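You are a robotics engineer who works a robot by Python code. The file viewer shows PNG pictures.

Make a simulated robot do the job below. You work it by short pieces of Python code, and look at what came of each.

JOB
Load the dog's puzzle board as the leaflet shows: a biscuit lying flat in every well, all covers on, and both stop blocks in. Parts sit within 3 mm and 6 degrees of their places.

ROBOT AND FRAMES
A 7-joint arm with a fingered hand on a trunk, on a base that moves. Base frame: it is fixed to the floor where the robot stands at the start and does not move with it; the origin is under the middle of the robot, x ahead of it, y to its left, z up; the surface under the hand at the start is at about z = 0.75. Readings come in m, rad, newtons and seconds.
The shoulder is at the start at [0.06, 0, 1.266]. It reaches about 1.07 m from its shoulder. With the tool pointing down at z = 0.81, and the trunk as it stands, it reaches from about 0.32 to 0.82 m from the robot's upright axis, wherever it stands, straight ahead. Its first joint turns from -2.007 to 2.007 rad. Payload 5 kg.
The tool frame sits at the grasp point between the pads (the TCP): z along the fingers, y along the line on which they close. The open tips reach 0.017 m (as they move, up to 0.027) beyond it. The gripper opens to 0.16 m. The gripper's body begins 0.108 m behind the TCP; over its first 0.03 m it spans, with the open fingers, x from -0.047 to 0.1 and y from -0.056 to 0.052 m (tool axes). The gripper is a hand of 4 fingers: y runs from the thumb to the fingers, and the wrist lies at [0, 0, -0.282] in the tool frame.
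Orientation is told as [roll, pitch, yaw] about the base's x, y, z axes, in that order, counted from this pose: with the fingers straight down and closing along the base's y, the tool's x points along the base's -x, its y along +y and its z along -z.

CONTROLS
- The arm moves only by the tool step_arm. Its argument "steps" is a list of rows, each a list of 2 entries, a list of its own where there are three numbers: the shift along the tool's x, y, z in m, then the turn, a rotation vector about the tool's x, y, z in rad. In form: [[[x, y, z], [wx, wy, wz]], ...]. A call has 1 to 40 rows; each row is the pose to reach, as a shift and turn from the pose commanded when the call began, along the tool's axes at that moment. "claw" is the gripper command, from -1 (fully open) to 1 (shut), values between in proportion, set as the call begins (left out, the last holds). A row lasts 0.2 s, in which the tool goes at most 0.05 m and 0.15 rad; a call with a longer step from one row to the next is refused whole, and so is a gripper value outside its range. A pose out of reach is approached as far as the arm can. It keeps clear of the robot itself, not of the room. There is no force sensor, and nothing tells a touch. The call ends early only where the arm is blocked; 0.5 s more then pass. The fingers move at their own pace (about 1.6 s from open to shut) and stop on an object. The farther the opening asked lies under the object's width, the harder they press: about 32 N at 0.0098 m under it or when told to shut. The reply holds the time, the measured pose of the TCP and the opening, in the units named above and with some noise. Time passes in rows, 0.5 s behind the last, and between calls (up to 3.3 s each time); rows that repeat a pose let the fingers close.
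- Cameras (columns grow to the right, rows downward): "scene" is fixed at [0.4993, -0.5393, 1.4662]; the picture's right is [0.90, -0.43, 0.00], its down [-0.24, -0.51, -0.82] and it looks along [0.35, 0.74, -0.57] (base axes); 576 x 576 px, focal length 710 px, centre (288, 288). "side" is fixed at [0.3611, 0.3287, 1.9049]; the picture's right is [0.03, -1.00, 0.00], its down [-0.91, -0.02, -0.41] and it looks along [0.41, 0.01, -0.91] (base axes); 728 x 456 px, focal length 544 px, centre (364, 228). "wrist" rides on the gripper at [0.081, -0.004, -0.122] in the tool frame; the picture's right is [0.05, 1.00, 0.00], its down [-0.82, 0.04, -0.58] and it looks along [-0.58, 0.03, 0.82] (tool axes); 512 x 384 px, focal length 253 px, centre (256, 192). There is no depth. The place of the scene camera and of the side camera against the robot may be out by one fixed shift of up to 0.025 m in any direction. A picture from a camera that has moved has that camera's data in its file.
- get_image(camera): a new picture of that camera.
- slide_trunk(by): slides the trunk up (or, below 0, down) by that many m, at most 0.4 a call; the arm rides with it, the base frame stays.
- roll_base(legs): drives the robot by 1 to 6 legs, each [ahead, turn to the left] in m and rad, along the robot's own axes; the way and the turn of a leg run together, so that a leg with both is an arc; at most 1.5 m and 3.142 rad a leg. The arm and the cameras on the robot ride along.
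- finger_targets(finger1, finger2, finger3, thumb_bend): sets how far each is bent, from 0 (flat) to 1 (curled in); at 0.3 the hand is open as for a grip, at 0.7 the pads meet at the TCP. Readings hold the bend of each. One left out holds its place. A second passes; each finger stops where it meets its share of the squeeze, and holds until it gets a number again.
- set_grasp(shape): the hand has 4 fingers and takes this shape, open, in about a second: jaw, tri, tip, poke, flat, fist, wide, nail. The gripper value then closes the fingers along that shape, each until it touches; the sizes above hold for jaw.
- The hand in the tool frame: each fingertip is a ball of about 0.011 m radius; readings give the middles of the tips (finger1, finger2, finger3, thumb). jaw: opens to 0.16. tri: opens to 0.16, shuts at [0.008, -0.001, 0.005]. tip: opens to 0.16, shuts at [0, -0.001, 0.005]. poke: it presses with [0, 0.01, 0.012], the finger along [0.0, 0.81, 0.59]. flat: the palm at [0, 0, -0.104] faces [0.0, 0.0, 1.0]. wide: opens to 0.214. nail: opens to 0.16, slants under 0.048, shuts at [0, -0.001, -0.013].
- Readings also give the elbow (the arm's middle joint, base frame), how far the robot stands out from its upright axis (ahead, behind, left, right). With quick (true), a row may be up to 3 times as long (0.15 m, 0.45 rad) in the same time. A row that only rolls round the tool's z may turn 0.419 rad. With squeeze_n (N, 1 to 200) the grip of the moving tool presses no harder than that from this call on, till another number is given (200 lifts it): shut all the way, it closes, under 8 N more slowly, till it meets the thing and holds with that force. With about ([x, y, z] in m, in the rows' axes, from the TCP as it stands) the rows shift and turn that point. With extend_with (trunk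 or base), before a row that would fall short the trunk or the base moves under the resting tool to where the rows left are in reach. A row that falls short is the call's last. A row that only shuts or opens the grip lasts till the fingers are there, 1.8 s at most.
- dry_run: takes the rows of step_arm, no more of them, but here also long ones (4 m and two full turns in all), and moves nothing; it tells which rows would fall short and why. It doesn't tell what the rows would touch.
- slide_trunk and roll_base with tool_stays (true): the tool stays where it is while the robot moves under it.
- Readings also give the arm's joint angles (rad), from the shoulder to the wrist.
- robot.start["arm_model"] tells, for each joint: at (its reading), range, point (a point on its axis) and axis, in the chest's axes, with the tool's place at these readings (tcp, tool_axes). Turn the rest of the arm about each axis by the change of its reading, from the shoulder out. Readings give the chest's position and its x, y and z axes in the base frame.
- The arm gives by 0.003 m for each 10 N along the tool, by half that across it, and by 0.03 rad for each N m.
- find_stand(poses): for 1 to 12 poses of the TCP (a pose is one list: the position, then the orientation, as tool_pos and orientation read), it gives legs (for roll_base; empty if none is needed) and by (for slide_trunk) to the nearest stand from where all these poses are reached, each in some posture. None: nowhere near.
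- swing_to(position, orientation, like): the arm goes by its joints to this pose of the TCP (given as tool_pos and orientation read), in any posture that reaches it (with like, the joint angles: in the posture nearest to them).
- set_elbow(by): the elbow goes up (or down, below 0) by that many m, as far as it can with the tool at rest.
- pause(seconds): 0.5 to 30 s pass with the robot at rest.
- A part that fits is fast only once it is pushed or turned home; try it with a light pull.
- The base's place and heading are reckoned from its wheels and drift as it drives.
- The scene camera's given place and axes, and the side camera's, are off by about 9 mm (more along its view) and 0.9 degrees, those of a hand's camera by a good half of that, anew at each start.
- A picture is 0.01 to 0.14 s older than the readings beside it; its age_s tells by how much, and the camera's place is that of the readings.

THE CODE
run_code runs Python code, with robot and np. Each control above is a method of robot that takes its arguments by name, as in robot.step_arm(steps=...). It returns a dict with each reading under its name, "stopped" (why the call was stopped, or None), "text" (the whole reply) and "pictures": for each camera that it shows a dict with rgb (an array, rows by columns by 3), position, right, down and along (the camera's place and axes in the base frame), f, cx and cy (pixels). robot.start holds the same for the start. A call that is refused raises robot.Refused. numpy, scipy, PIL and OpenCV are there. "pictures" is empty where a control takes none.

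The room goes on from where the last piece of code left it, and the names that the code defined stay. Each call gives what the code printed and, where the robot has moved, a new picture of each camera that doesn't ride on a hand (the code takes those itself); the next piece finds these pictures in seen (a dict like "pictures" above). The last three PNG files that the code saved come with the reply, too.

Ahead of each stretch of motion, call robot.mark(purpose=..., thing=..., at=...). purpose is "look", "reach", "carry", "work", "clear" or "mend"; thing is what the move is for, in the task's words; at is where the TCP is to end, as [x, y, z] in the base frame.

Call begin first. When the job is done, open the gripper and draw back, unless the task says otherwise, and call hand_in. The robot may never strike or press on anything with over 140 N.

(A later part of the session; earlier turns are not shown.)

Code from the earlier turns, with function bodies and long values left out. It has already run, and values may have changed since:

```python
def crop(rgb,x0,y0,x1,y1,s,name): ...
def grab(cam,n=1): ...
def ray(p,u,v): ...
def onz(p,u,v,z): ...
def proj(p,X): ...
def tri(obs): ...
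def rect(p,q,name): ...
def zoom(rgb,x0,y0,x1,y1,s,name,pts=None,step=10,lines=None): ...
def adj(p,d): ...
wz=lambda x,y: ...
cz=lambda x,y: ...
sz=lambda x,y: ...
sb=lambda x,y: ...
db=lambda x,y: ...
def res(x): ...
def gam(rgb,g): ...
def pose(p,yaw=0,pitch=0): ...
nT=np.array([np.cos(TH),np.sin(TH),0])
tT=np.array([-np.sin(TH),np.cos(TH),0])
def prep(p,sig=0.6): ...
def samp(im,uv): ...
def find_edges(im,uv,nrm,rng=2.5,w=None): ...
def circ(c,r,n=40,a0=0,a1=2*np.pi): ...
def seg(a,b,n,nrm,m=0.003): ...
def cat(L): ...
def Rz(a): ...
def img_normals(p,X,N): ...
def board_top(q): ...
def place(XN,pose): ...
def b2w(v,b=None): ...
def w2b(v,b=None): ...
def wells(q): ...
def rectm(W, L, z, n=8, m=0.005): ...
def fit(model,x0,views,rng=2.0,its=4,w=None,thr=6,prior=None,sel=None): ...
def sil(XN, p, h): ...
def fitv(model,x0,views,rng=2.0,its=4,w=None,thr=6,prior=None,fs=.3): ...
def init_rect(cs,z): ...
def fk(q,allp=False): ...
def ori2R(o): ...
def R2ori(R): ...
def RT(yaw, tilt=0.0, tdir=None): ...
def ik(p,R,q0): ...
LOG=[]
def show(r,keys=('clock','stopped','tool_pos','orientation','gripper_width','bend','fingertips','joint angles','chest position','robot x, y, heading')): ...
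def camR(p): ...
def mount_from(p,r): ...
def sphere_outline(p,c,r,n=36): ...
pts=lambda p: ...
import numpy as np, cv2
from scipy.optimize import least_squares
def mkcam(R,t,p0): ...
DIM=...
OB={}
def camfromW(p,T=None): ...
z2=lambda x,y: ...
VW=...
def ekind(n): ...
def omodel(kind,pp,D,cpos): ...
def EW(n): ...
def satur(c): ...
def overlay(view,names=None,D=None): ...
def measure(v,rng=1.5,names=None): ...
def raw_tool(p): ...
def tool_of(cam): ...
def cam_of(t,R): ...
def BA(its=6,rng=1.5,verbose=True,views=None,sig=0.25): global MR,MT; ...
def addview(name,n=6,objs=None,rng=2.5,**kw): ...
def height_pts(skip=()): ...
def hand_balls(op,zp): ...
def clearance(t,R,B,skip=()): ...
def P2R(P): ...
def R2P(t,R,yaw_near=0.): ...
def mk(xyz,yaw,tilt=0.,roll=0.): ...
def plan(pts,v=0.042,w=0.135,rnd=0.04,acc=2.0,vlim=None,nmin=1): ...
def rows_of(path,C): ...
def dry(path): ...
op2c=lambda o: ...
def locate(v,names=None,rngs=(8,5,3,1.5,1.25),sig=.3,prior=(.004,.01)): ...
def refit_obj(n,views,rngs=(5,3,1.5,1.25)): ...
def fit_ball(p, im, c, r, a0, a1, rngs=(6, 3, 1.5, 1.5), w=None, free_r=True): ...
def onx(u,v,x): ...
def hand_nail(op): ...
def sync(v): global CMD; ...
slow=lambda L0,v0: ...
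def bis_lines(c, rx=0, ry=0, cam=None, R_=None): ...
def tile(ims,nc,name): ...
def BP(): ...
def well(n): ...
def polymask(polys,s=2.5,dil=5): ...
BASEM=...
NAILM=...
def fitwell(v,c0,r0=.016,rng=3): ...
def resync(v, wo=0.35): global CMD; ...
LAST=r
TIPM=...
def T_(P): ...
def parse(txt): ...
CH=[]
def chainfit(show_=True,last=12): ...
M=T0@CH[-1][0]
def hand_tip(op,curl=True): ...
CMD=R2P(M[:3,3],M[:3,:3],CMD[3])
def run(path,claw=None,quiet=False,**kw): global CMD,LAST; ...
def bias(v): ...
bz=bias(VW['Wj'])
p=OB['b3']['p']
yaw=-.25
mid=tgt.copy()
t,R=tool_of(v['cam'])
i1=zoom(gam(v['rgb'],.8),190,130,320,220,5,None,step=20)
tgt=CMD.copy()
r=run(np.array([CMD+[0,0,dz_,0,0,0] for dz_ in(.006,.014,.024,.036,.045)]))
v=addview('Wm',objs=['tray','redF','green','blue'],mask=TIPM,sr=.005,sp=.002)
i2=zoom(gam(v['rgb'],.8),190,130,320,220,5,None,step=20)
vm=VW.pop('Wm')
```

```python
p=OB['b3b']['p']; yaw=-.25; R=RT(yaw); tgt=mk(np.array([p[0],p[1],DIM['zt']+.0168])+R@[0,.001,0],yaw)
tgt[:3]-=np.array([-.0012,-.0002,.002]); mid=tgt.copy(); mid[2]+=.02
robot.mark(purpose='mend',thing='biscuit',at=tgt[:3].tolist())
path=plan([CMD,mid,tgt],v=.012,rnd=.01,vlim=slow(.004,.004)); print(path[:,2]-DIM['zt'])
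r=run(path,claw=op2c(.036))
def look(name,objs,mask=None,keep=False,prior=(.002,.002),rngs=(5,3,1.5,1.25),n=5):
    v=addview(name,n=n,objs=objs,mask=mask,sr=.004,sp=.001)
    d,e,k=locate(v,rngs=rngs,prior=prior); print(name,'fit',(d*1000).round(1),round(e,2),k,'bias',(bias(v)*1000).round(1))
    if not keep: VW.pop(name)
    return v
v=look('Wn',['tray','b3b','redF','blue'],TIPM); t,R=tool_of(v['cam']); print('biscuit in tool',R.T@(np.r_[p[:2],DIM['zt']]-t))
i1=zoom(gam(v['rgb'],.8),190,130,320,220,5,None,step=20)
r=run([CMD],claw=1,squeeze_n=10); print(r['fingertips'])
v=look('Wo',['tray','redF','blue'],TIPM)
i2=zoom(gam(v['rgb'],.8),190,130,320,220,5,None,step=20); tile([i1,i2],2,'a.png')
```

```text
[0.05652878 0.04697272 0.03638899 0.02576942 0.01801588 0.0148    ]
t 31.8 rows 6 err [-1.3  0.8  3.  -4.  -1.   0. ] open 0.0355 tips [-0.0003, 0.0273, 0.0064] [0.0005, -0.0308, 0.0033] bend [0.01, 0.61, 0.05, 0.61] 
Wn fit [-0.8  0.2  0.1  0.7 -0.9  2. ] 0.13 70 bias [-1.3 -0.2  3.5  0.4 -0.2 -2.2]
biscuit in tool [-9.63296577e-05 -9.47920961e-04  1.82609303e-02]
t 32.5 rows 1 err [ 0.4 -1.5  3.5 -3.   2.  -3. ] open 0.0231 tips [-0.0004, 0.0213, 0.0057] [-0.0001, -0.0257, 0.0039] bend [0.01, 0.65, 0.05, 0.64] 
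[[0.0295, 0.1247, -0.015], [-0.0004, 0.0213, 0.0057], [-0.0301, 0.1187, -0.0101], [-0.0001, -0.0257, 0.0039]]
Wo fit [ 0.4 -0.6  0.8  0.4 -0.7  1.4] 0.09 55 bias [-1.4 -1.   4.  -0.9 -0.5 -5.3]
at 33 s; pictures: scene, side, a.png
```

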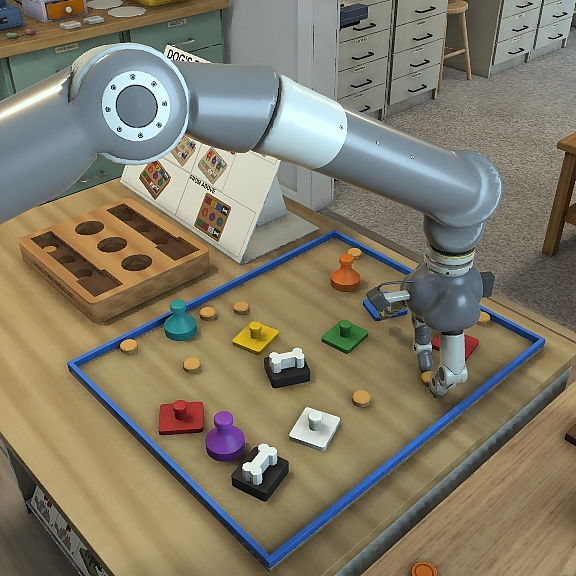

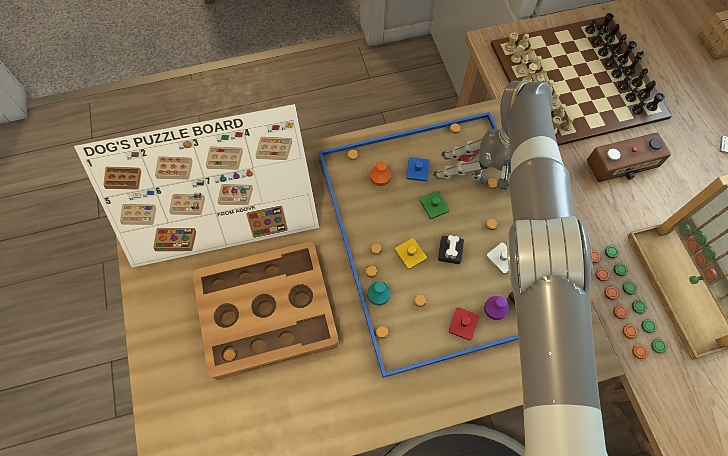

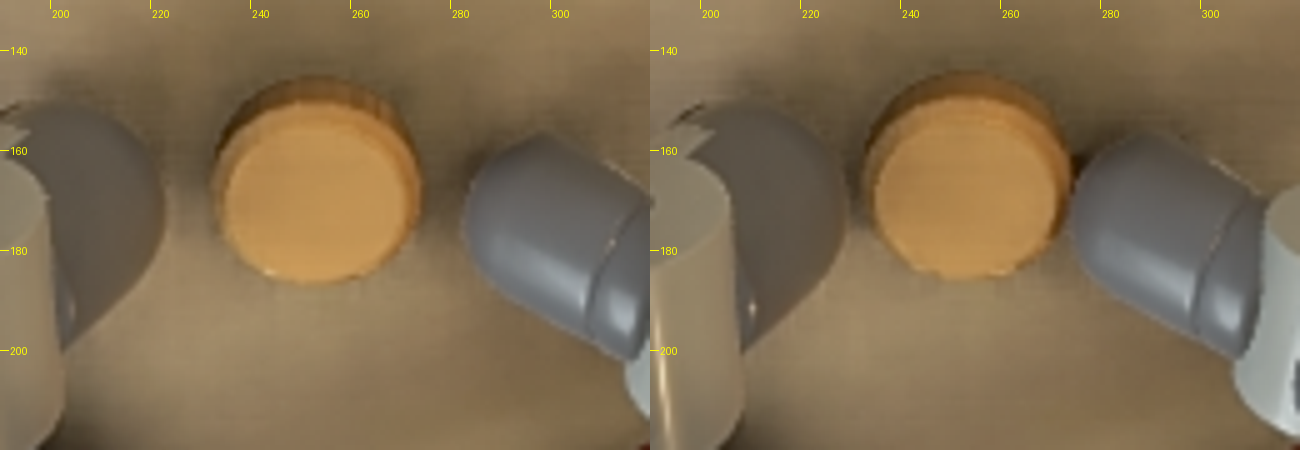

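```python
tgt=CMD.copy(); tgt[2]+=.045
robot.mark(purpose='carry',thing='biscuit',at=tgt[:3].tolist())
r=run(np.array([CMD+[0,0,dz_,0,0,0] for dz_ in(.001,.003,.006,.013,.023,.036,.045)])); print(r['fingertips'])
v=look('Wp',['tray','redF','blue','green'],TIPM)
zoom(gam(v['rgb'],.8),170,100,340,220,7,'a.png',step=20)
```

```text
t 34.4 rows 7 err [-0.1  2.   0.3 -2.  -4.   3. ] open 0.0001 tips [0.0001, 0.0081, 0.0072] [0.0002, -0.0137, 0.0047] bend [0.01, 0.71, 0.02, 0.69] 
[[0.0303, 0.1248, -0.0164], [0.0001, 0.0081, 0.0072], [-0.03, 0.1227, -0.0137], [0.0002, -0.0137, 0.0047]]
Wp fit [-0.3  0.1 -0.3 -0.9 -0.9  0.7] 0.1 65 bias [-0.4  0.8  1.3 -0.2 -2.   0.3]
at 34 s; pictures: scene, side, a.png
```

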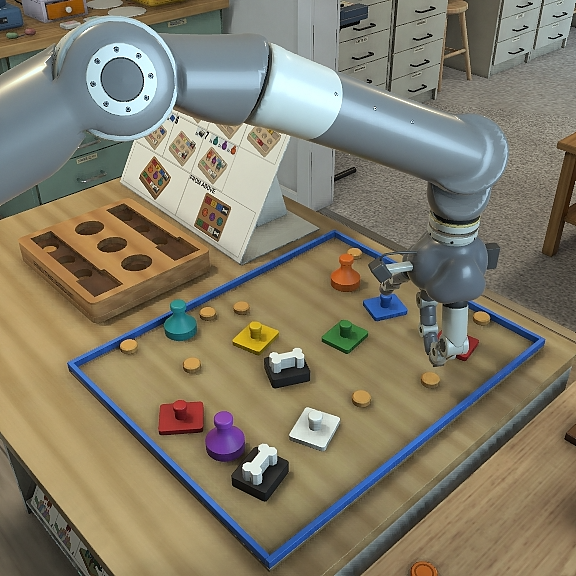

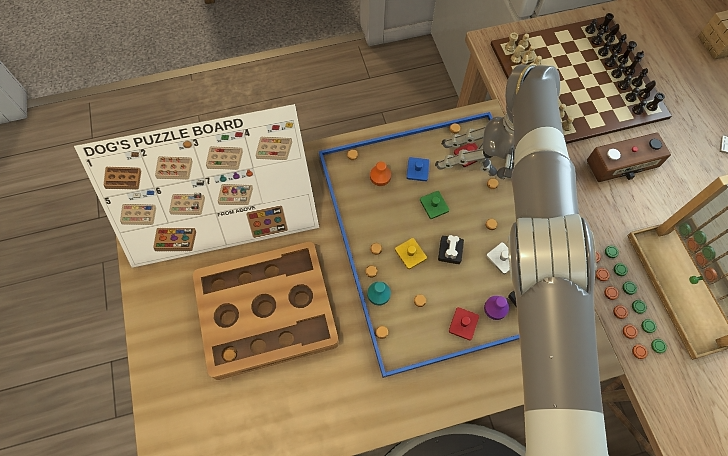

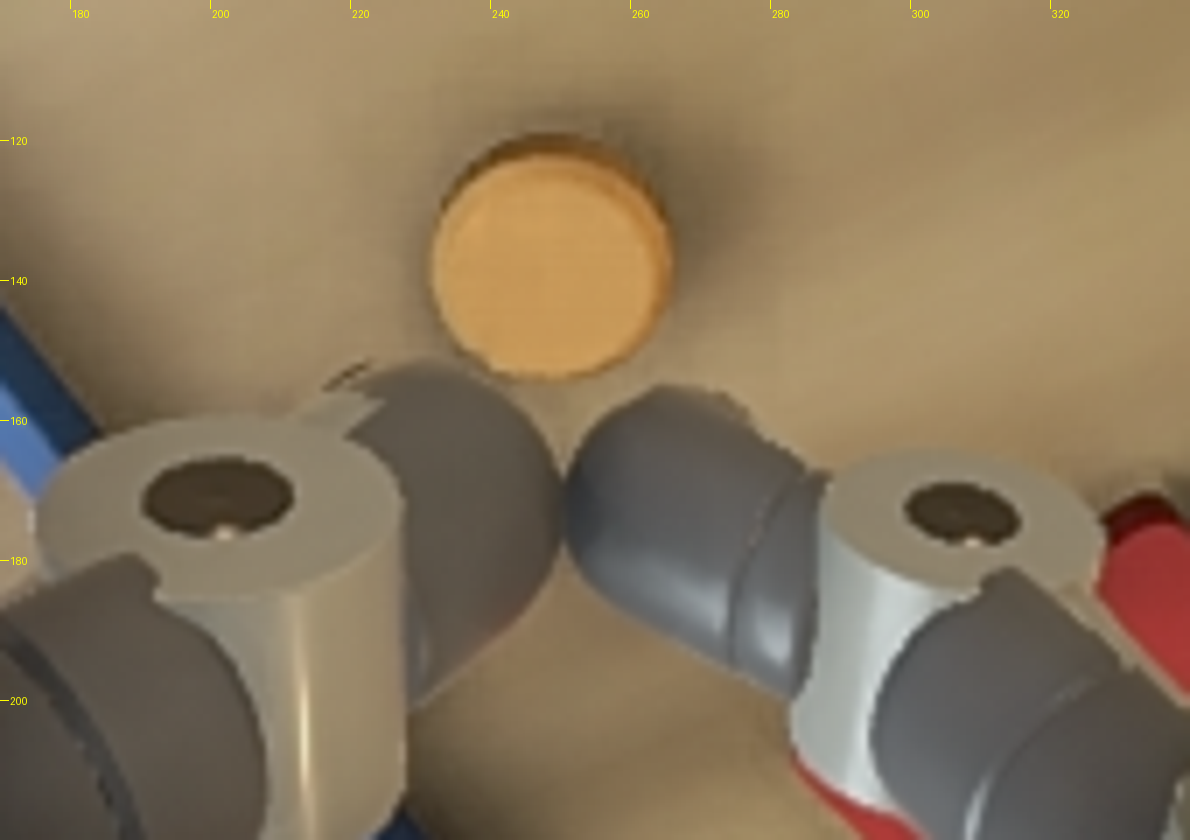

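```python
OB['b3c']=dict(kind='bis',p=OB['b3b']['p'].copy()); OB['b3b']['gone']=True
print(refit_obj('b3c',[v]),OB['b3c']['p'])
from scipy.spatial import cKDTree
def chainb(pts,n=4):
    B=[]
    for (a,ra),(b,rb) in zip(pts[:-1],pts[1:]):
        for s in np.linspace(0,1,n,endpoint=False): B.append((np.array(a)*(1-s)+np.array(b)*s,ra*(1-s)+rb*s))
    return B+[(np.array(pts[-1][0]),pts[-1][1])]
def hand_nail(op,sag=False):
    d=(op-.036)/2
    B=chainb([([0,.0283+d,-.012],.011),([0,.0517+d,-.0232],.011),([0,.069+d*.7,-.059],.013),([0,.04,-.11],.014)])
    B+=chainb([([0,-.0312-d,-.0142],.0127),([0,-.0533-d,-.0253],.0127),([0,-.073-d*.7,-.0615],.015),([0,-.035,-.11],.016)])
    for x in(-.004,.004): B+=[(np.array([x,.0517+d,-.0232]),.011),(np.array([x,-.0533-d,-.0253]),.0127)]
    B+=[(np.array([0,.0225+d,-.002]),.002),(np.array([0,-.0255-d,-.002]),.002)]
    for x in(-.03,.03):
        B+=chainb([([x,.1245,-.0145],.011),([x,.045,-.115],.013)],10)
        if sag: B+=chainb([([x,.113,-.008],.011),([x,.045,-.115],.013)],10)
    B+=[(np.array([.085,-.004,-.128]),.025)]
    return B
def clear_fn(skip):
    P,Ln=height_pts(skip); tr=cKDTree(P)
    def f(t,R,B):
        C=np.array([b[0] for b in B])@R.T+t; rr=np.array([b[1] for b in B]); d,i=tr.query(C); d=d-rr; j=d.argmin(); return d[j],Ln[i[j]]
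    return f
for n in('b3c','b4','b8','b6','b7','b9'):
    p=OB[n]['p']; f=clear_fn((n,)+(('b6',) if n=='b7' else ())+(('b7',) if n=='b9' else ())); res_=[]
    for yaw in np.arange(2.3,-3.3,-.05):
        R=RT(yaw); t=np.array([p[0],p[1],DIM['zt']+.0005])+R@[0,.0008,0]; c=f(t,R,hand_nail(.033)); c2=f(t,R,hand_nail(.026,True)); res_.append((yaw,c[0],c2[0],c[1]))
    a=np.array([r_[1] for r_ in res_]); loc=[i for i in range(1,len(a)-1) if a[i]>=a[i-1] and a[i]>a[i+1]]
    loc=sorted(loc,key=lambda i:-a[i])[:7]; print(n,' | '.join('%.2f: %.1f/%.1f %s'%(res_[i][0],res_[i][1]*1e3,res_[i][2]*1e3,res_[i][3]) for i in sorted(loc)))
Sq=grab('scene',6); Dq=grab('side',6)
zoom(gam(Sq['rgb'],.55),0,430,150,576,7,'a.png'); zoom(gam(Dq['rgb'],.55),360,400,540,456,8,'b.png')
for z in(.2,.25,.3):
    print(z,[round(float(np.linalg.norm(onz(VW['D0']['cam'],*uv,z)[:2]-[.21,.0293])),3) for uv in((470,424),(420,440),(398,455),(510,436))])
```

```text
(np.float64(0.13272943567175155), 20) [ 0.99476406  0.02657953 -0.00430215]
b3c 1.90: 9.9/-1.5 b4 | 1.45: 11.4/5.3 b4 | 1.05: 9.6/-1.0 b4 | -0.40: 9.1/0.2 redF | -1.80: 10.4/5.7 tray | -2.25: 7.5/-0.6 tray | -2.90: 3.3/5.3 tray
b4 1.65: 6.6/-3.1 white | 1.35: 10.3/-0.4 white | -0.90: 5.8/5.8 green | -1.30: 4.6/-5.9 white | -1.70: 8.9/4.4 white | -2.20: 2.1/-6.4 tray | -2.85: 6.6/-3.2 tray
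b8 1.15: -0.4/-1.3 tray | -0.65: -2.8/-7.0 teal | -0.95: -1.7/-7.8 yellow | -1.35: -1.5/-8.3 yellow | -1.50: -1.8/-7.1 yellow | -2.75: 7.8/6.7 blkM | -3.10: -1.0/-8.4 redN
b6 0.90: 7.2/-0.7 b7 | 0.30: 3.0/4.3 tray | -0.35: 3.6/-2.8 leaflet | -0.85: 3.7/-0.9 tray | -1.20: 7.9/8.4 b7 | -2.25: 6.9/7.8 b7 | -2.75: 3.2/4.5 tray
b7 1.20: -0.8/-2.7 teal | 0.80: -7.9/-7.9 board | -0.55: -1.8/-1.1 teal | -1.95: -1.8/-1.2 teal | -2.55: -6.5/-7.9 tray | -2.75: -7.3/-7.9 tray | -3.15: -6.4/-8.2 tray
b9 1.95: 1.5/2.4 teal | 1.50: -4.6/-3.4 tray | -1.00: -2.5/-7.6 teal | -1.25: -6.2/-9.3 teal | -1.45: -5.1/-3.7 teal | -1.60: -4.1/-3.4 tray | -2.85: -6.3/-8.5 tray
0.2 [0.303, 0.279, 0.278, 0.309]
0.25 [0.298, 0.278, 0.279, 0.3]
0.3 [0.293, 0.278, 0.28, 0.291]
at 34 s; pictures: a.png, b.png
```

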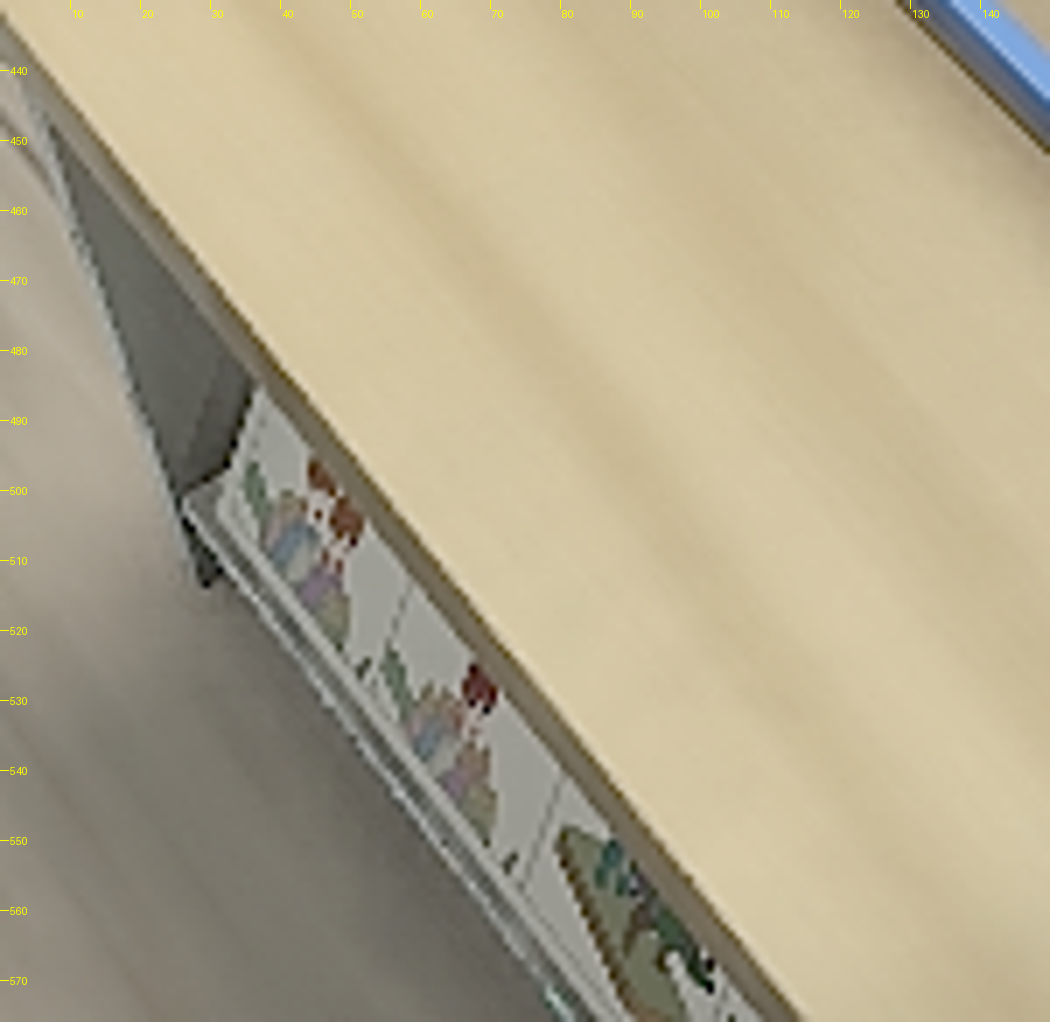

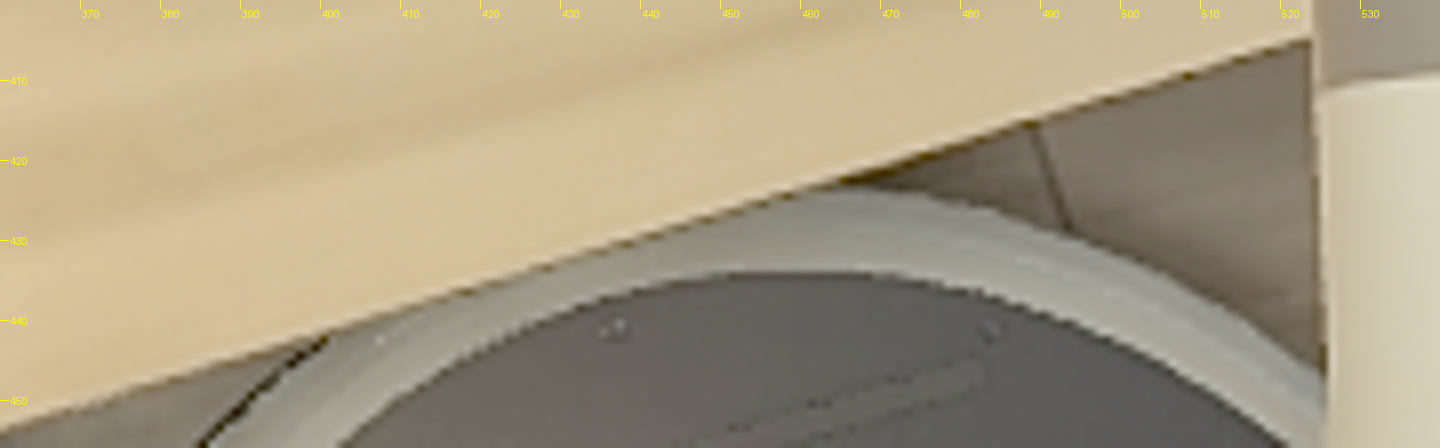

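```python
Sx,Wx=VW['S0']['cam'],VW['W0']['cam']
X_,e=tri([(Sx,26,501.5),(Wx,501.5,30)]); print('shelf corner',X_@nT,X_@tT,X_[2],e)
Q=onz(Sx,29.5,513.5,0); print('panel foot',Q@nT,Q@tT)
for z in(.08,.12,.16,.2): Q=onz(Wx,396.5,60,z); print('wood tray',z,round(Q@nT,3),round(Q@tT,3),proj(Sx,Q).round(0))
print('base a',np.array([.21,.0293,0])@nT,np.array([.21,.0293,0])@tT)
chest=np.array([.2085,.03,1.116]); Rc=Rz(.294)
def reach(P,ch=chest,q0=None):
    q,e=ik(Rc.T@(P[:3]-ch),Rc.T@P2R(P),np.array(LAST['joint angles']) if q0 is None else q0); return q,e
for n in('b2','b1'):
    p=OB[n]['p']
    for fw in(0,.035):
        out=[]
        for tilt in(.1,.15,.2,.25,.3,.35,.4,.45):
            q,e=reach(mk([p[0],p[1],DIM['zt']],.29,tilt),chest+nT*fw); out.append('%.2f:%.2f/%d'%(tilt,q[3],e*1000))
        print(n,fw,' '.join(out))
```

```text
shelf corner 0.5855636274306086 0.5766058370666399 0.06354777696812963 [array([ 0. , -0.2]), array([-0.1, -0.1])]
panel foot 0.5873367216333132 0.5924097387027862
wood tray 0.08 0.598 0.187 [113. 607.]
wood tray 0.12 0.588 0.169 [110. 606.]
wood tray 0.16 0.578 0.151 [108. 604.]
wood tray 0.2 0.568 0.132 [105. 602.]
base a 0.20972848541709566 -0.031184169135173332
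b2 0 0.10:0.20/9 0.15:0.20/7 0.20:0.20/6 0.25:0.20/4 0.30:0.20/2 0.35:0.20/1 0.40:0.36/0 0.45:0.59/0
b2 0.035 0.10:0.20/4 0.15:0.20/3 0.20:0.20/1 0.25:0.21/0 0.30:0.55/0 0.35:0.70/0 0.40:0.81/0 0.45:0.91/0
b1 0 0.10:0.20/5 0.15:0.20/4 0.20:0.20/2 0.25:0.20/0 0.30:0.47/0 0.35:0.65/0 0.40:0.78/0 0.45:0.88/0
b1 0.035 0.10:0.20/1 0.15:0.33/0 0.20:0.60/0 0.25:0.74/0 0.30:0.86/0 0.35:0.95/0 0.40:1.04/0 0.45:1.11/0
at 34 s; pictures: none, as the robot has not moved
```

```python
p=OB['b3c']['p']; yaw=-.40; R=RT(yaw); tgt=mk(np.array([p[0],p[1],DIM['zt']-.0005])+R@[0,.001,0],yaw); tgt[:3]-=np.array([-.0009,.0002,.0012])
robot.mark(purpose='mend',thing='biscuit',at=tgt[:3].tolist())
r=robot.set_grasp(shape='nail'); LAST=r
mid=tgt.copy(); mid[2]+=.03
path=np.vstack([[CMD],plan([CMD,mid,tgt],v=.016,rnd=.015,vlim=slow(.004,.004))]); print(path[:,2]-DIM['zt'])
r=run(path,claw=op2c(.034))
NAILO=polymask(BASEM+[[(250,500),(285,450),(300,410),(400,400),(530,410),(560,480),(520,540),(440,560),(320,650)],[(715,480),(735,425),(860,440),(930,440),(965,500),(1050,550),(1130,560),(1130,640),(980,670),(860,580),(740,535)]])
v=look('Wq',['tray','b3c','redF','blue'],NAILO); t,R=tool_of(v['cam']); print('biscuit in tool',R.T@(np.r_[p[:2],DIM['zt']]-t)); print(r['fingertips'])
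zoom(v['rgb'],0,0,512,384,2.5,'a.png',pts=overlay(v),step=50)
```

```text
[ 0.0598      0.05357414  0.04051709  0.02613103  0.01172041  0.00176719
 -0.0017    ]
t 39.4 rows 7 err [-0.7  0.9 -0.2  0.  -0.  -3. ] open 0.0345 tips [-0.0005, 0.027, -0.0119] [0.0006, -0.0295, -0.0145] bend [0.02, 0.67, 0.04, 0.51] 
Wq fit [-0.4 -1.4 -0.1 -0.  -4.7 12.5] 0.17 63 bias [-0.3  0.1  0.8 14.2  4.7 -2.1]
biscuit in tool [ 0.00059345 -0.0011192  -0.00093947]
[[0.0309, 0.1249, -0.0152], [-0.0005, 0.027, -0.0119], [-0.03, 0.1217, -0.0119], [0.0006, -0.0295, -0.0145]]
at 39 s; pictures: scene, side, a.png
```

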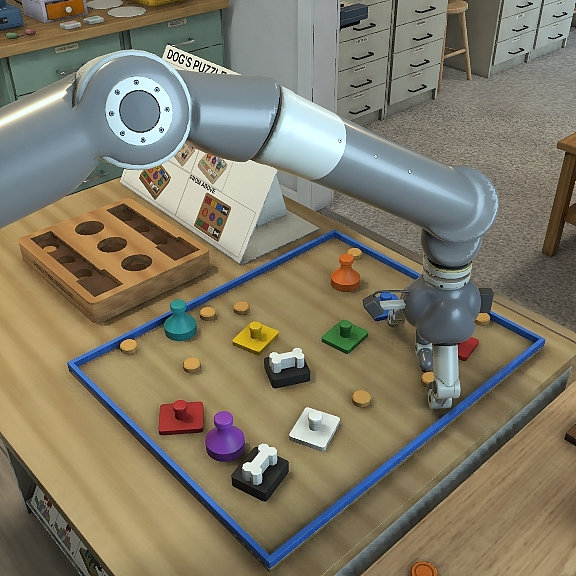

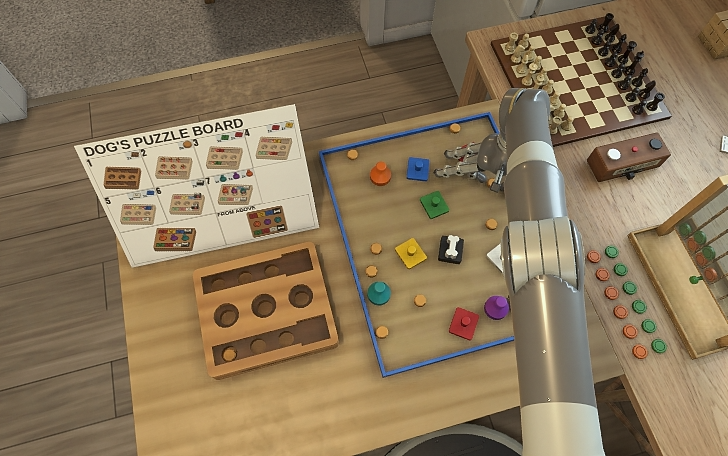

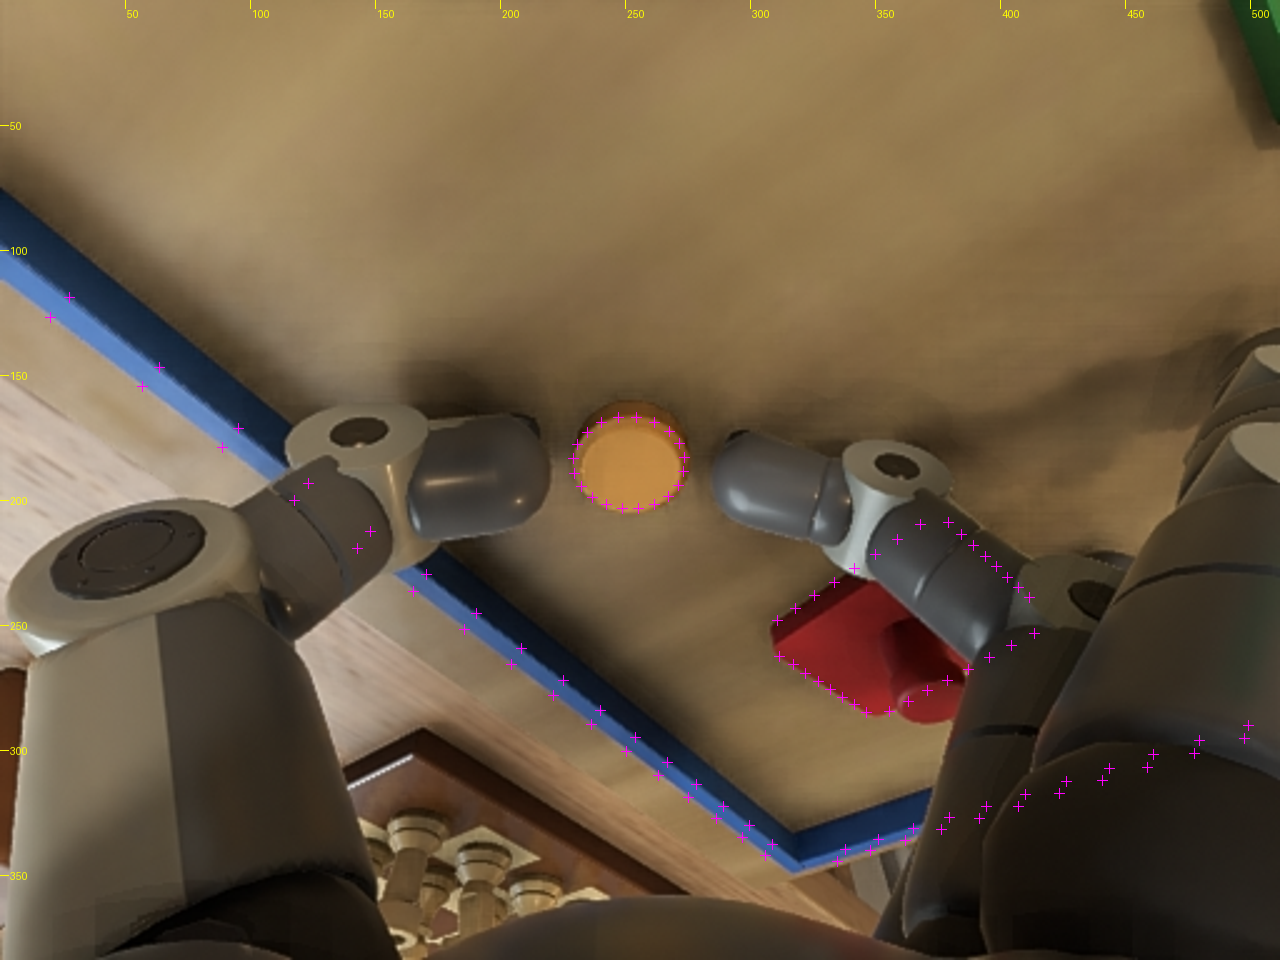

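```python
def locate(v,names=None,rngs=(8,5,3,1.5,1.25),sig=.3,prior=(.002,.003)):
    c0=v['cam']; d=np.zeros(6); fs=sig
    for rng in rngs:
        M=measure(v,rng,names); fs=max(sig,rng/5)
        if not M: return d,9,0
        Xs={n:omodel(ekind(n),OB[n]['p'],DIM,v['cam']['position'])[0][M[n][0]] for n in M}
        def fe(d):
            c=adj(c0,d); return np.concatenate([((proj(c,Xs[n])-M[n][1])*M[n][2]).sum(1) for n in M])
        def f(d):
            r_=fe(d); return np.r_[np.sign(r_)*fs*np.sqrt(np.log1p((r_/fs)**2))/(2*fs),d[:3]/prior[0],d[3:]/prior[1]]
        s=least_squares(f,d,x_scale=1e-3); d=s.x; v['cam']=adj(c0,d)
    return d,np.median(np.abs(fe(d))),len(fe(d))
tgt=CMD.copy(); tgt[2]+=.05
robot.mark(purpose='carry',thing='biscuit',at=tgt[:3].tolist())
r=run(np.array([CMD+[0,0,dz_,0,0,0] for dz_ in(0,.003,.009,.017,.028,.042,.05)]),claw=1,squeeze_n=8); print(r['fingertips'])
v=look('Wr',['tray','redF','blue','green'],NAILM)
zoom(gam(v['rgb'],.8),170,120,340,220,7,'a.png',step=20)
```

```text
t 42.1 rows 7 err [-0.6 -1.1  1.4 -2.  -3.  -0. ] open 0.0167 tips [0.0006, 0.0179, -0.0119] [-0.0005, -0.0232, -0.0131] bend [0.26, 0.72, 0.21, 0.55] 
[[0.0303, 0.0949, 0.0045], [0.0006, 0.0179, -0.0119], [-0.0308, 0.1005, 0.0024], [-0.0005, -0.0232, -0.0131]]
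Wr fit [-1.7 -0.5  2.  -0.8 -0.9  1.2] 0.2 57 bias [-0.6 -0.9  2.3  1.2 -0.2 -1.6]
at 42 s; pictures: scene, side, a.png
```

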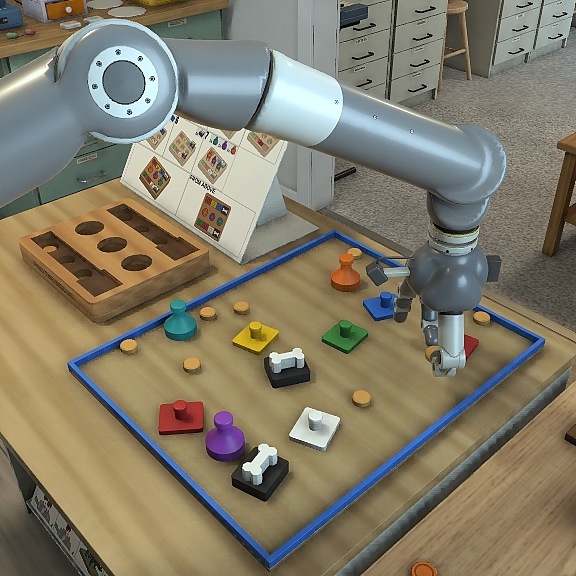

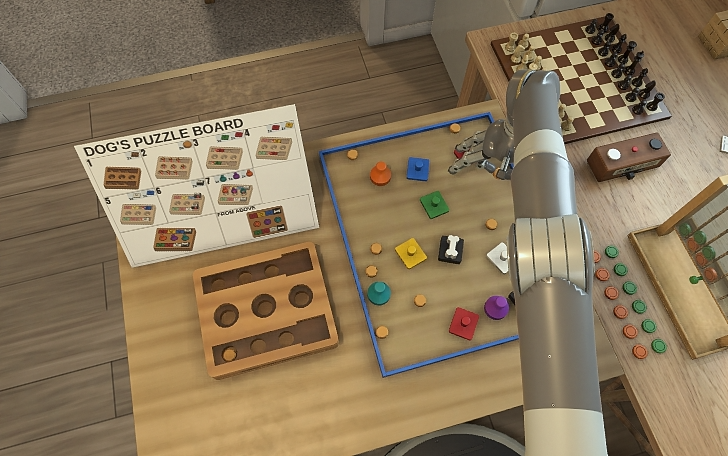

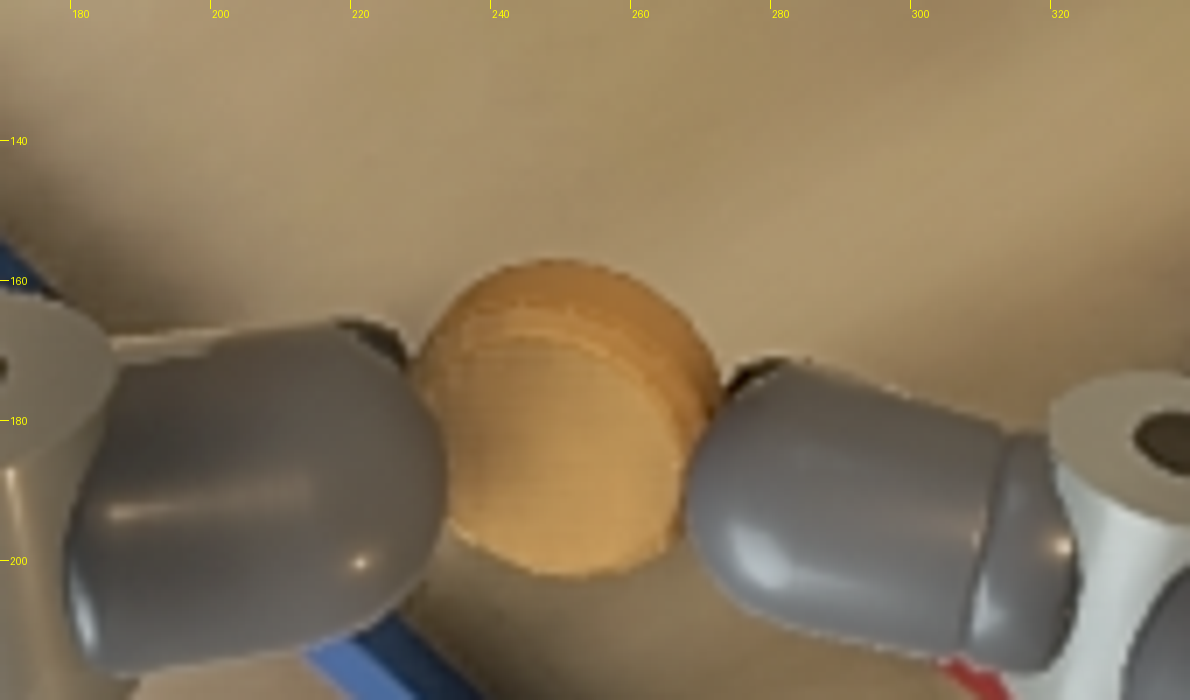

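```python
OB['b3c']['gone']=True
def transit(tgt,zc=.893,pre=(),rnd=.05,**kw):
    s=(pre[-1] if len(pre) else CMD); d=tgt-s; L=np.linalg.norm(d[:2]); k=min(.3,.03/L)
    a=s+d*k; a[2]=max(zc,s[2]); a[4:]=s[4:]+d[4:]*k; b=tgt-d*k; b[2]=max(zc,tgt[2])
    return plan([s,a,b,tgt],rnd=rnd,vlim=slow(.003,.005),**kw)
OFF=np.array([0.0003,-.003,0])
yaw=0.0; R=RT(yaw); tgt=mk(b2w(well('m1')+[0,0,.022],BP())-R@OFF,yaw)
path=transit(tgt); print(len(path),dry(path))
robot.mark(purpose='carry',thing='biscuit',at=tgt[:3].tolist())
r=run(path)
v=look('Ws',['board'],NAILM,keep=True); t,R=tool_of(v['cam']); print('biscuit in board',(w2b(t+R@OFF,BP())*1000).round(1))
zoom(gam(v['rgb'],.8),0,0,512,384,2.5,'a.png',pts=overlay(v),step=50)
```

```text
17 every row is in reach
fingertips at the last pose, as now bent (base frame): [[0.644, 0.627, 0.841], [0.674, 0.55, 0.857], [0.704, 0.633, 0.843], [0.674, 0.509, 0.858]]
t 46.0 rows 17 err [-1.   1.2 -0.4  2.  -1.  -1. ] open 0.0166 tips [0.0006, 0.0179, -0.0119] [-0.0005, -0.0232, -0.0131] bend [0.27, 0.72, 0.27, 0.55] 
Ws fit [-0.5 -0.1 -0.8 -0.4 -1.5  1.8] 0.11 171 bias [-0.3  0.3 -1.5  4.2  0.8 -5. ]
biscuit in board [-0.2  0.4 20.5]
at 46 s; pictures: scene, side, a.png
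```

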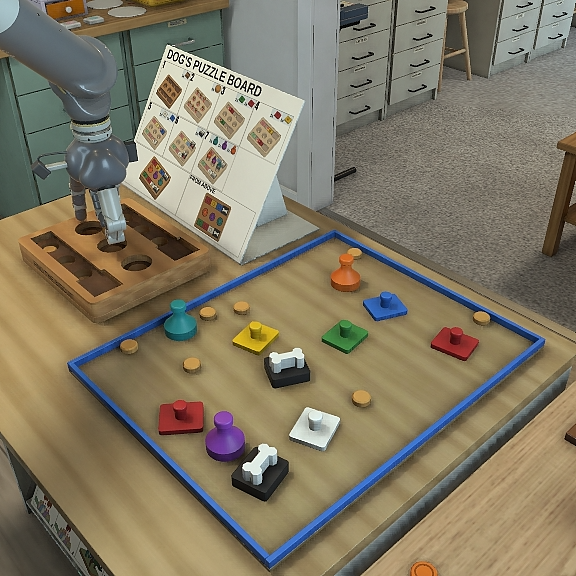

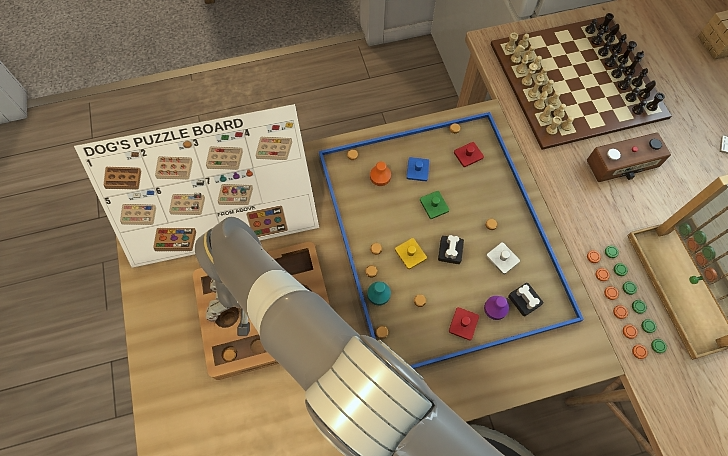

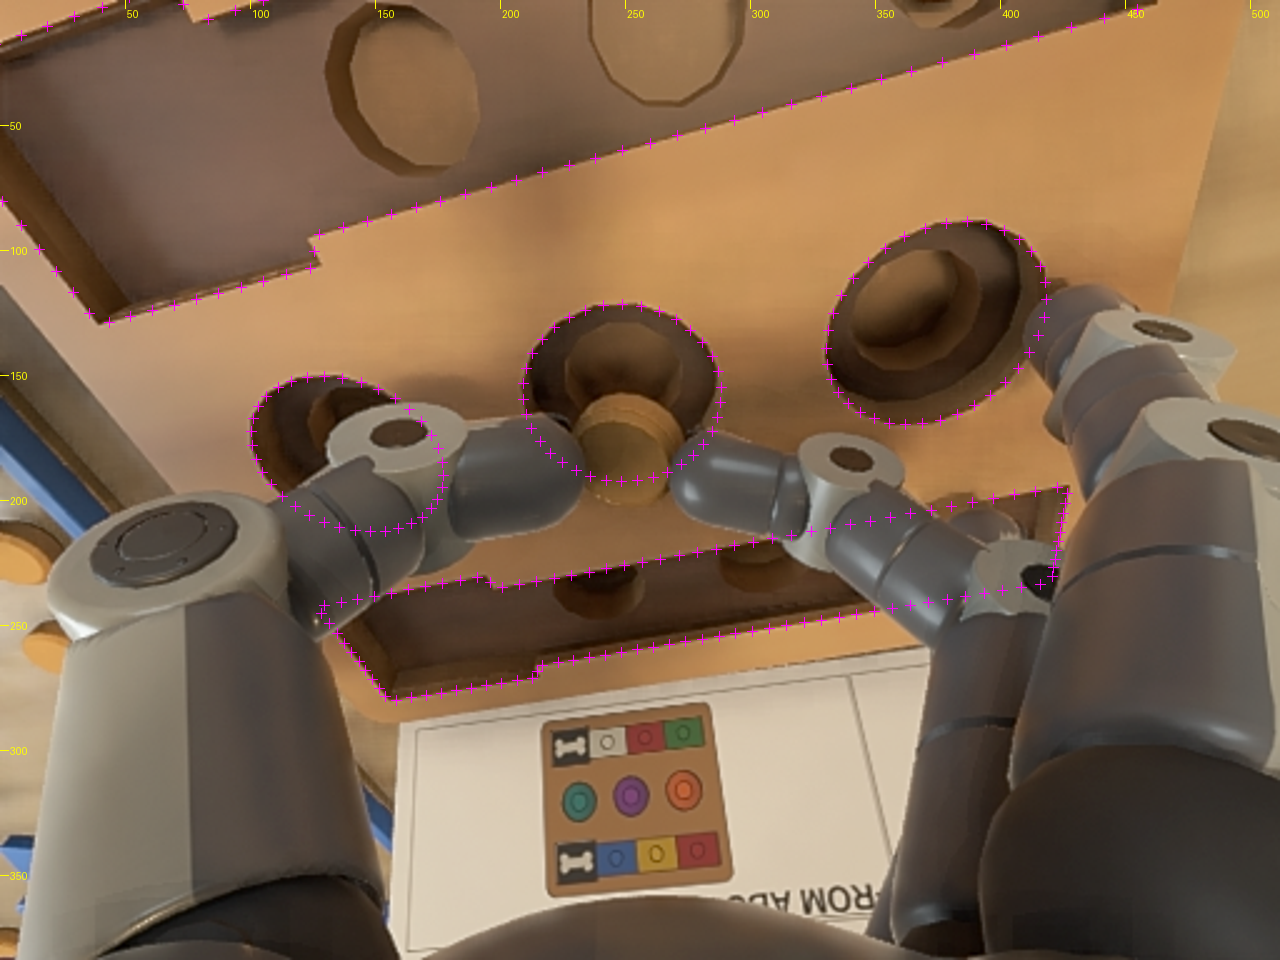

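```python
robot.mark(purpose='carry',thing='biscuit',at=b2w(well('m1'),BP()).tolist())
r=robot.finger_targets(finger1=0.0,finger3=0.0); LAST=r; show(r)
v=look('Wt',['board'],NAILM); t,R=tool_of(v['cam']); print('biscuit in board',(w2b(t+R@OFF,BP())*1000).round(1))
zoom(gam(v['rgb'],.8),0,0,512,384,2.5,'a.png',step=50)
```

```text
clock: 47.0 | tool_pos: [0.6742, 0.5331, 0.8441] | orientation: [-0.001, 0.001, 0.002] | gripper_width: 0.1206 | bend: [0.16, 0.72, 0.15, 0.55] | fingertips: [[0.03, 0.1083, -0.0032], [0.0006, 0.0179, -0.0119], [-0.0299, 0.1082, -0.0033], [-0.0005, -0.0232, -0.0131]] | joint angles: [-0.752, 0.838, -0.264, 1.457, -0.023, 1.03, -1.143] | chest position: [0.2077, 0.0298, 1.116] | robot x, y, heading: [0.2099, 0.0293, 0.294]
Wt fit [-0.4 -0.2 -0.5  0.7 -2.   1.2] 0.12 174 bias [-0.2  0.5 -1.4  3.6  1.2 -2.8]
biscuit in board [-0.1  0.5 20.7]
at 47 s; pictures: scene, side, a.png
```

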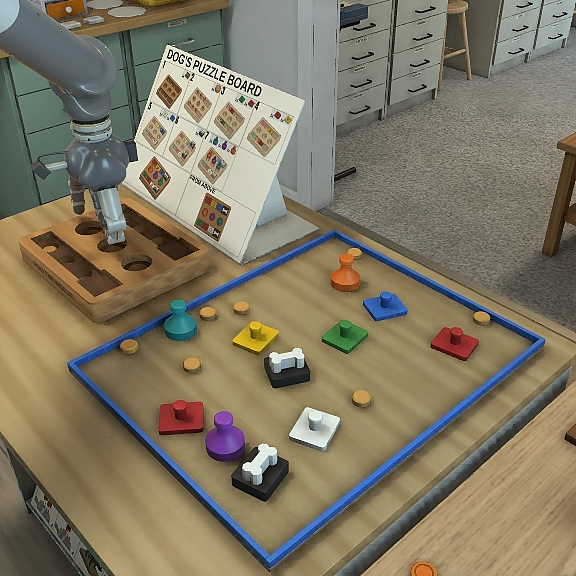

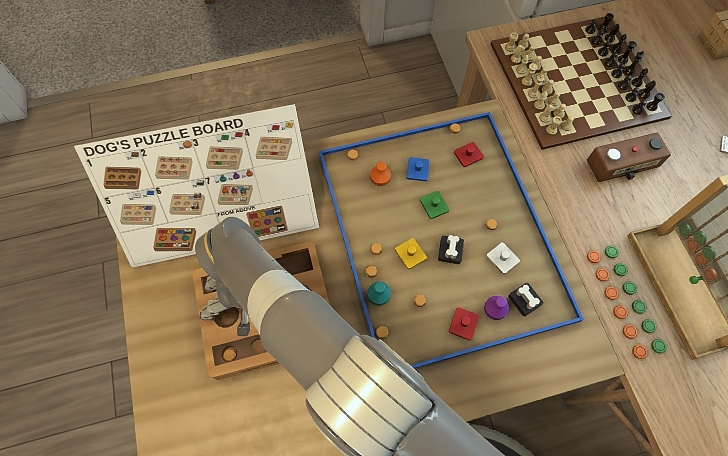

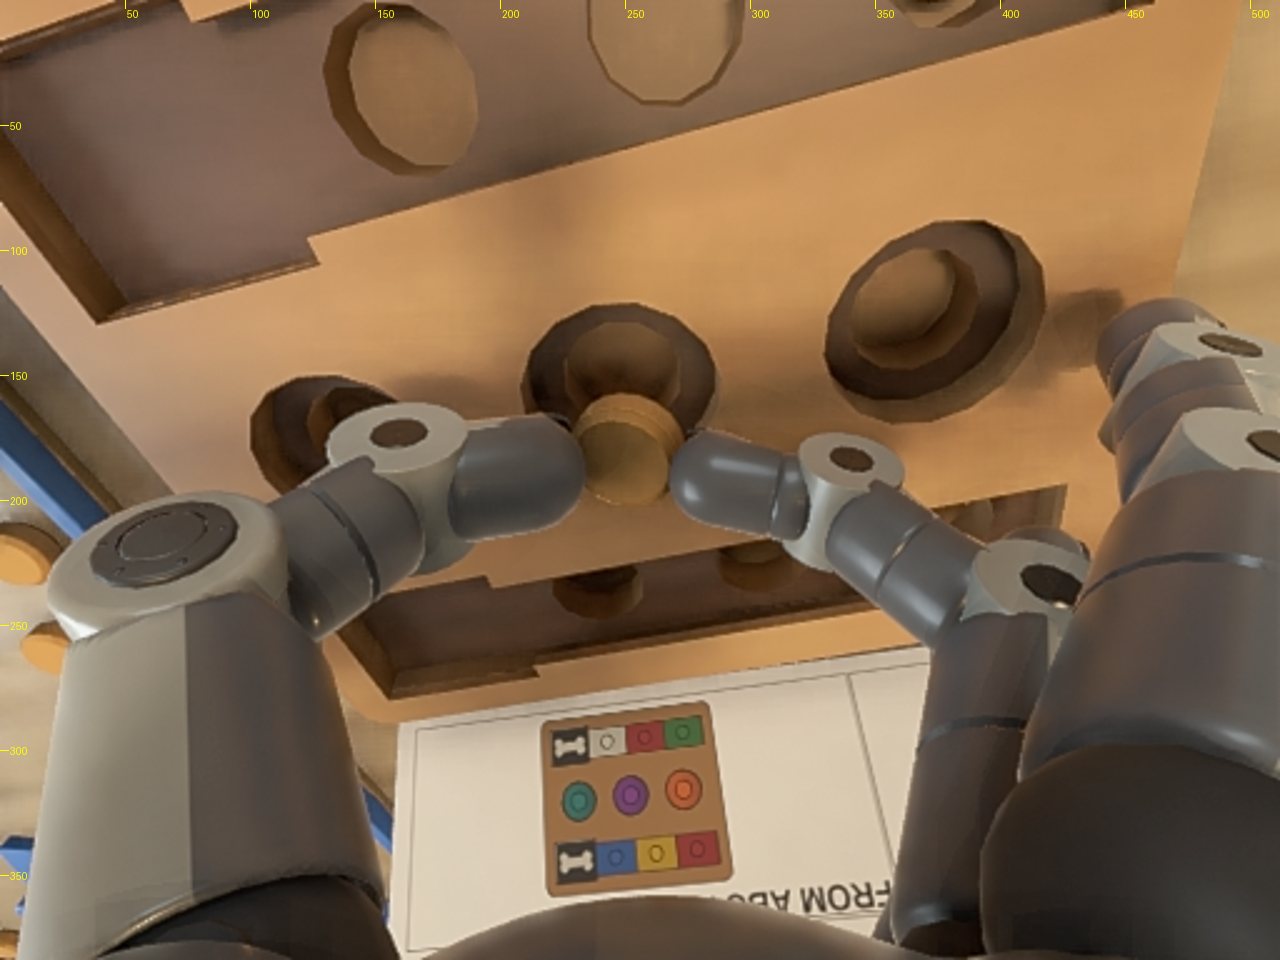

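```python
bz=bias(v); yaw=0.0; R=P2R(mk([0,0,0],yaw,0,.03)); tgt=mk(b2w(well('m1')+[0,0,.005],BP())-R@OFF,yaw,0,.03); tgt[:3]-=bz[:3]*[.7,.7,.4]
r=run(plan([CMD,tgt],v=.01,nmin=3)); print(r['fingertips'])
v=look('Wu',['board'],NAILM); t,R=tool_of(v['cam']); print('biscuit in board',(w2b(t+R@OFF,BP())*1000).round(1))
i1=zoom(gam(v['rgb'],.6),170,110,340,230,4.5,None,step=20)
e=w2b(t+R@OFF,BP())-well('m1')
if np.linalg.norm(e[:2])<.0015:
    robot.mark(purpose='clear',thing='biscuit',at=CMD[:3].tolist())
    r=run([CMD],claw=op2c(.034)); print(r['fingertips'])
    v=look('Wv',['board'],NAILO); tile([i1,zoom(gam(v['rgb'],.6),170,110,340,230,4.5,None,step=20)],2,'a.png')
```

```text
t 48.0 rows 3 err [-0.9  1.1 -0.3  1.   4.  -3. ] open 0.1219 tips [0.0006, 0.0179, -0.0119] [-0.0005, -0.0232, -0.0131] bend [0.15, 0.72, 0.14, 0.55] 
[[0.0299, 0.1102, -0.0043], [0.0006, 0.0179, -0.0119], [-0.03, 0.1121, -0.0037], [-0.0005, -0.0232, -0.0131]]
Wu fit [-0.3 -0.1 -0.3  0.4 -1.1  0.7] 0.1 154 bias [-0.9 -0.8  0.   2.9  4.2 -4.3]
biscuit in board [-1.  -0.9  5.6]
t 49.4 rows 1 err [-0.9  1.4 -0.1  1.   4.  -3. ] open 0.0337 tips [-0.0004, 0.0274, -0.0116] [-0.0002, -0.0298, -0.0137] bend [0.02, 0.66, 0.01, 0.51] 
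[[0.0297, 0.125, -0.0148], [-0.0004, 0.0274, -0.0116], [-0.0296, 0.1251, -0.0145], [-0.0002, -0.0298, -0.0137]]
Wv fit [ 0.1 -0.1 -0.4  0.4 -1.4  0.6] 0.11 159 bias [-0.4 -0.5  0.2  3.2  5.  -3.8]
at 49 s; pictures: scene, side, a.png
```

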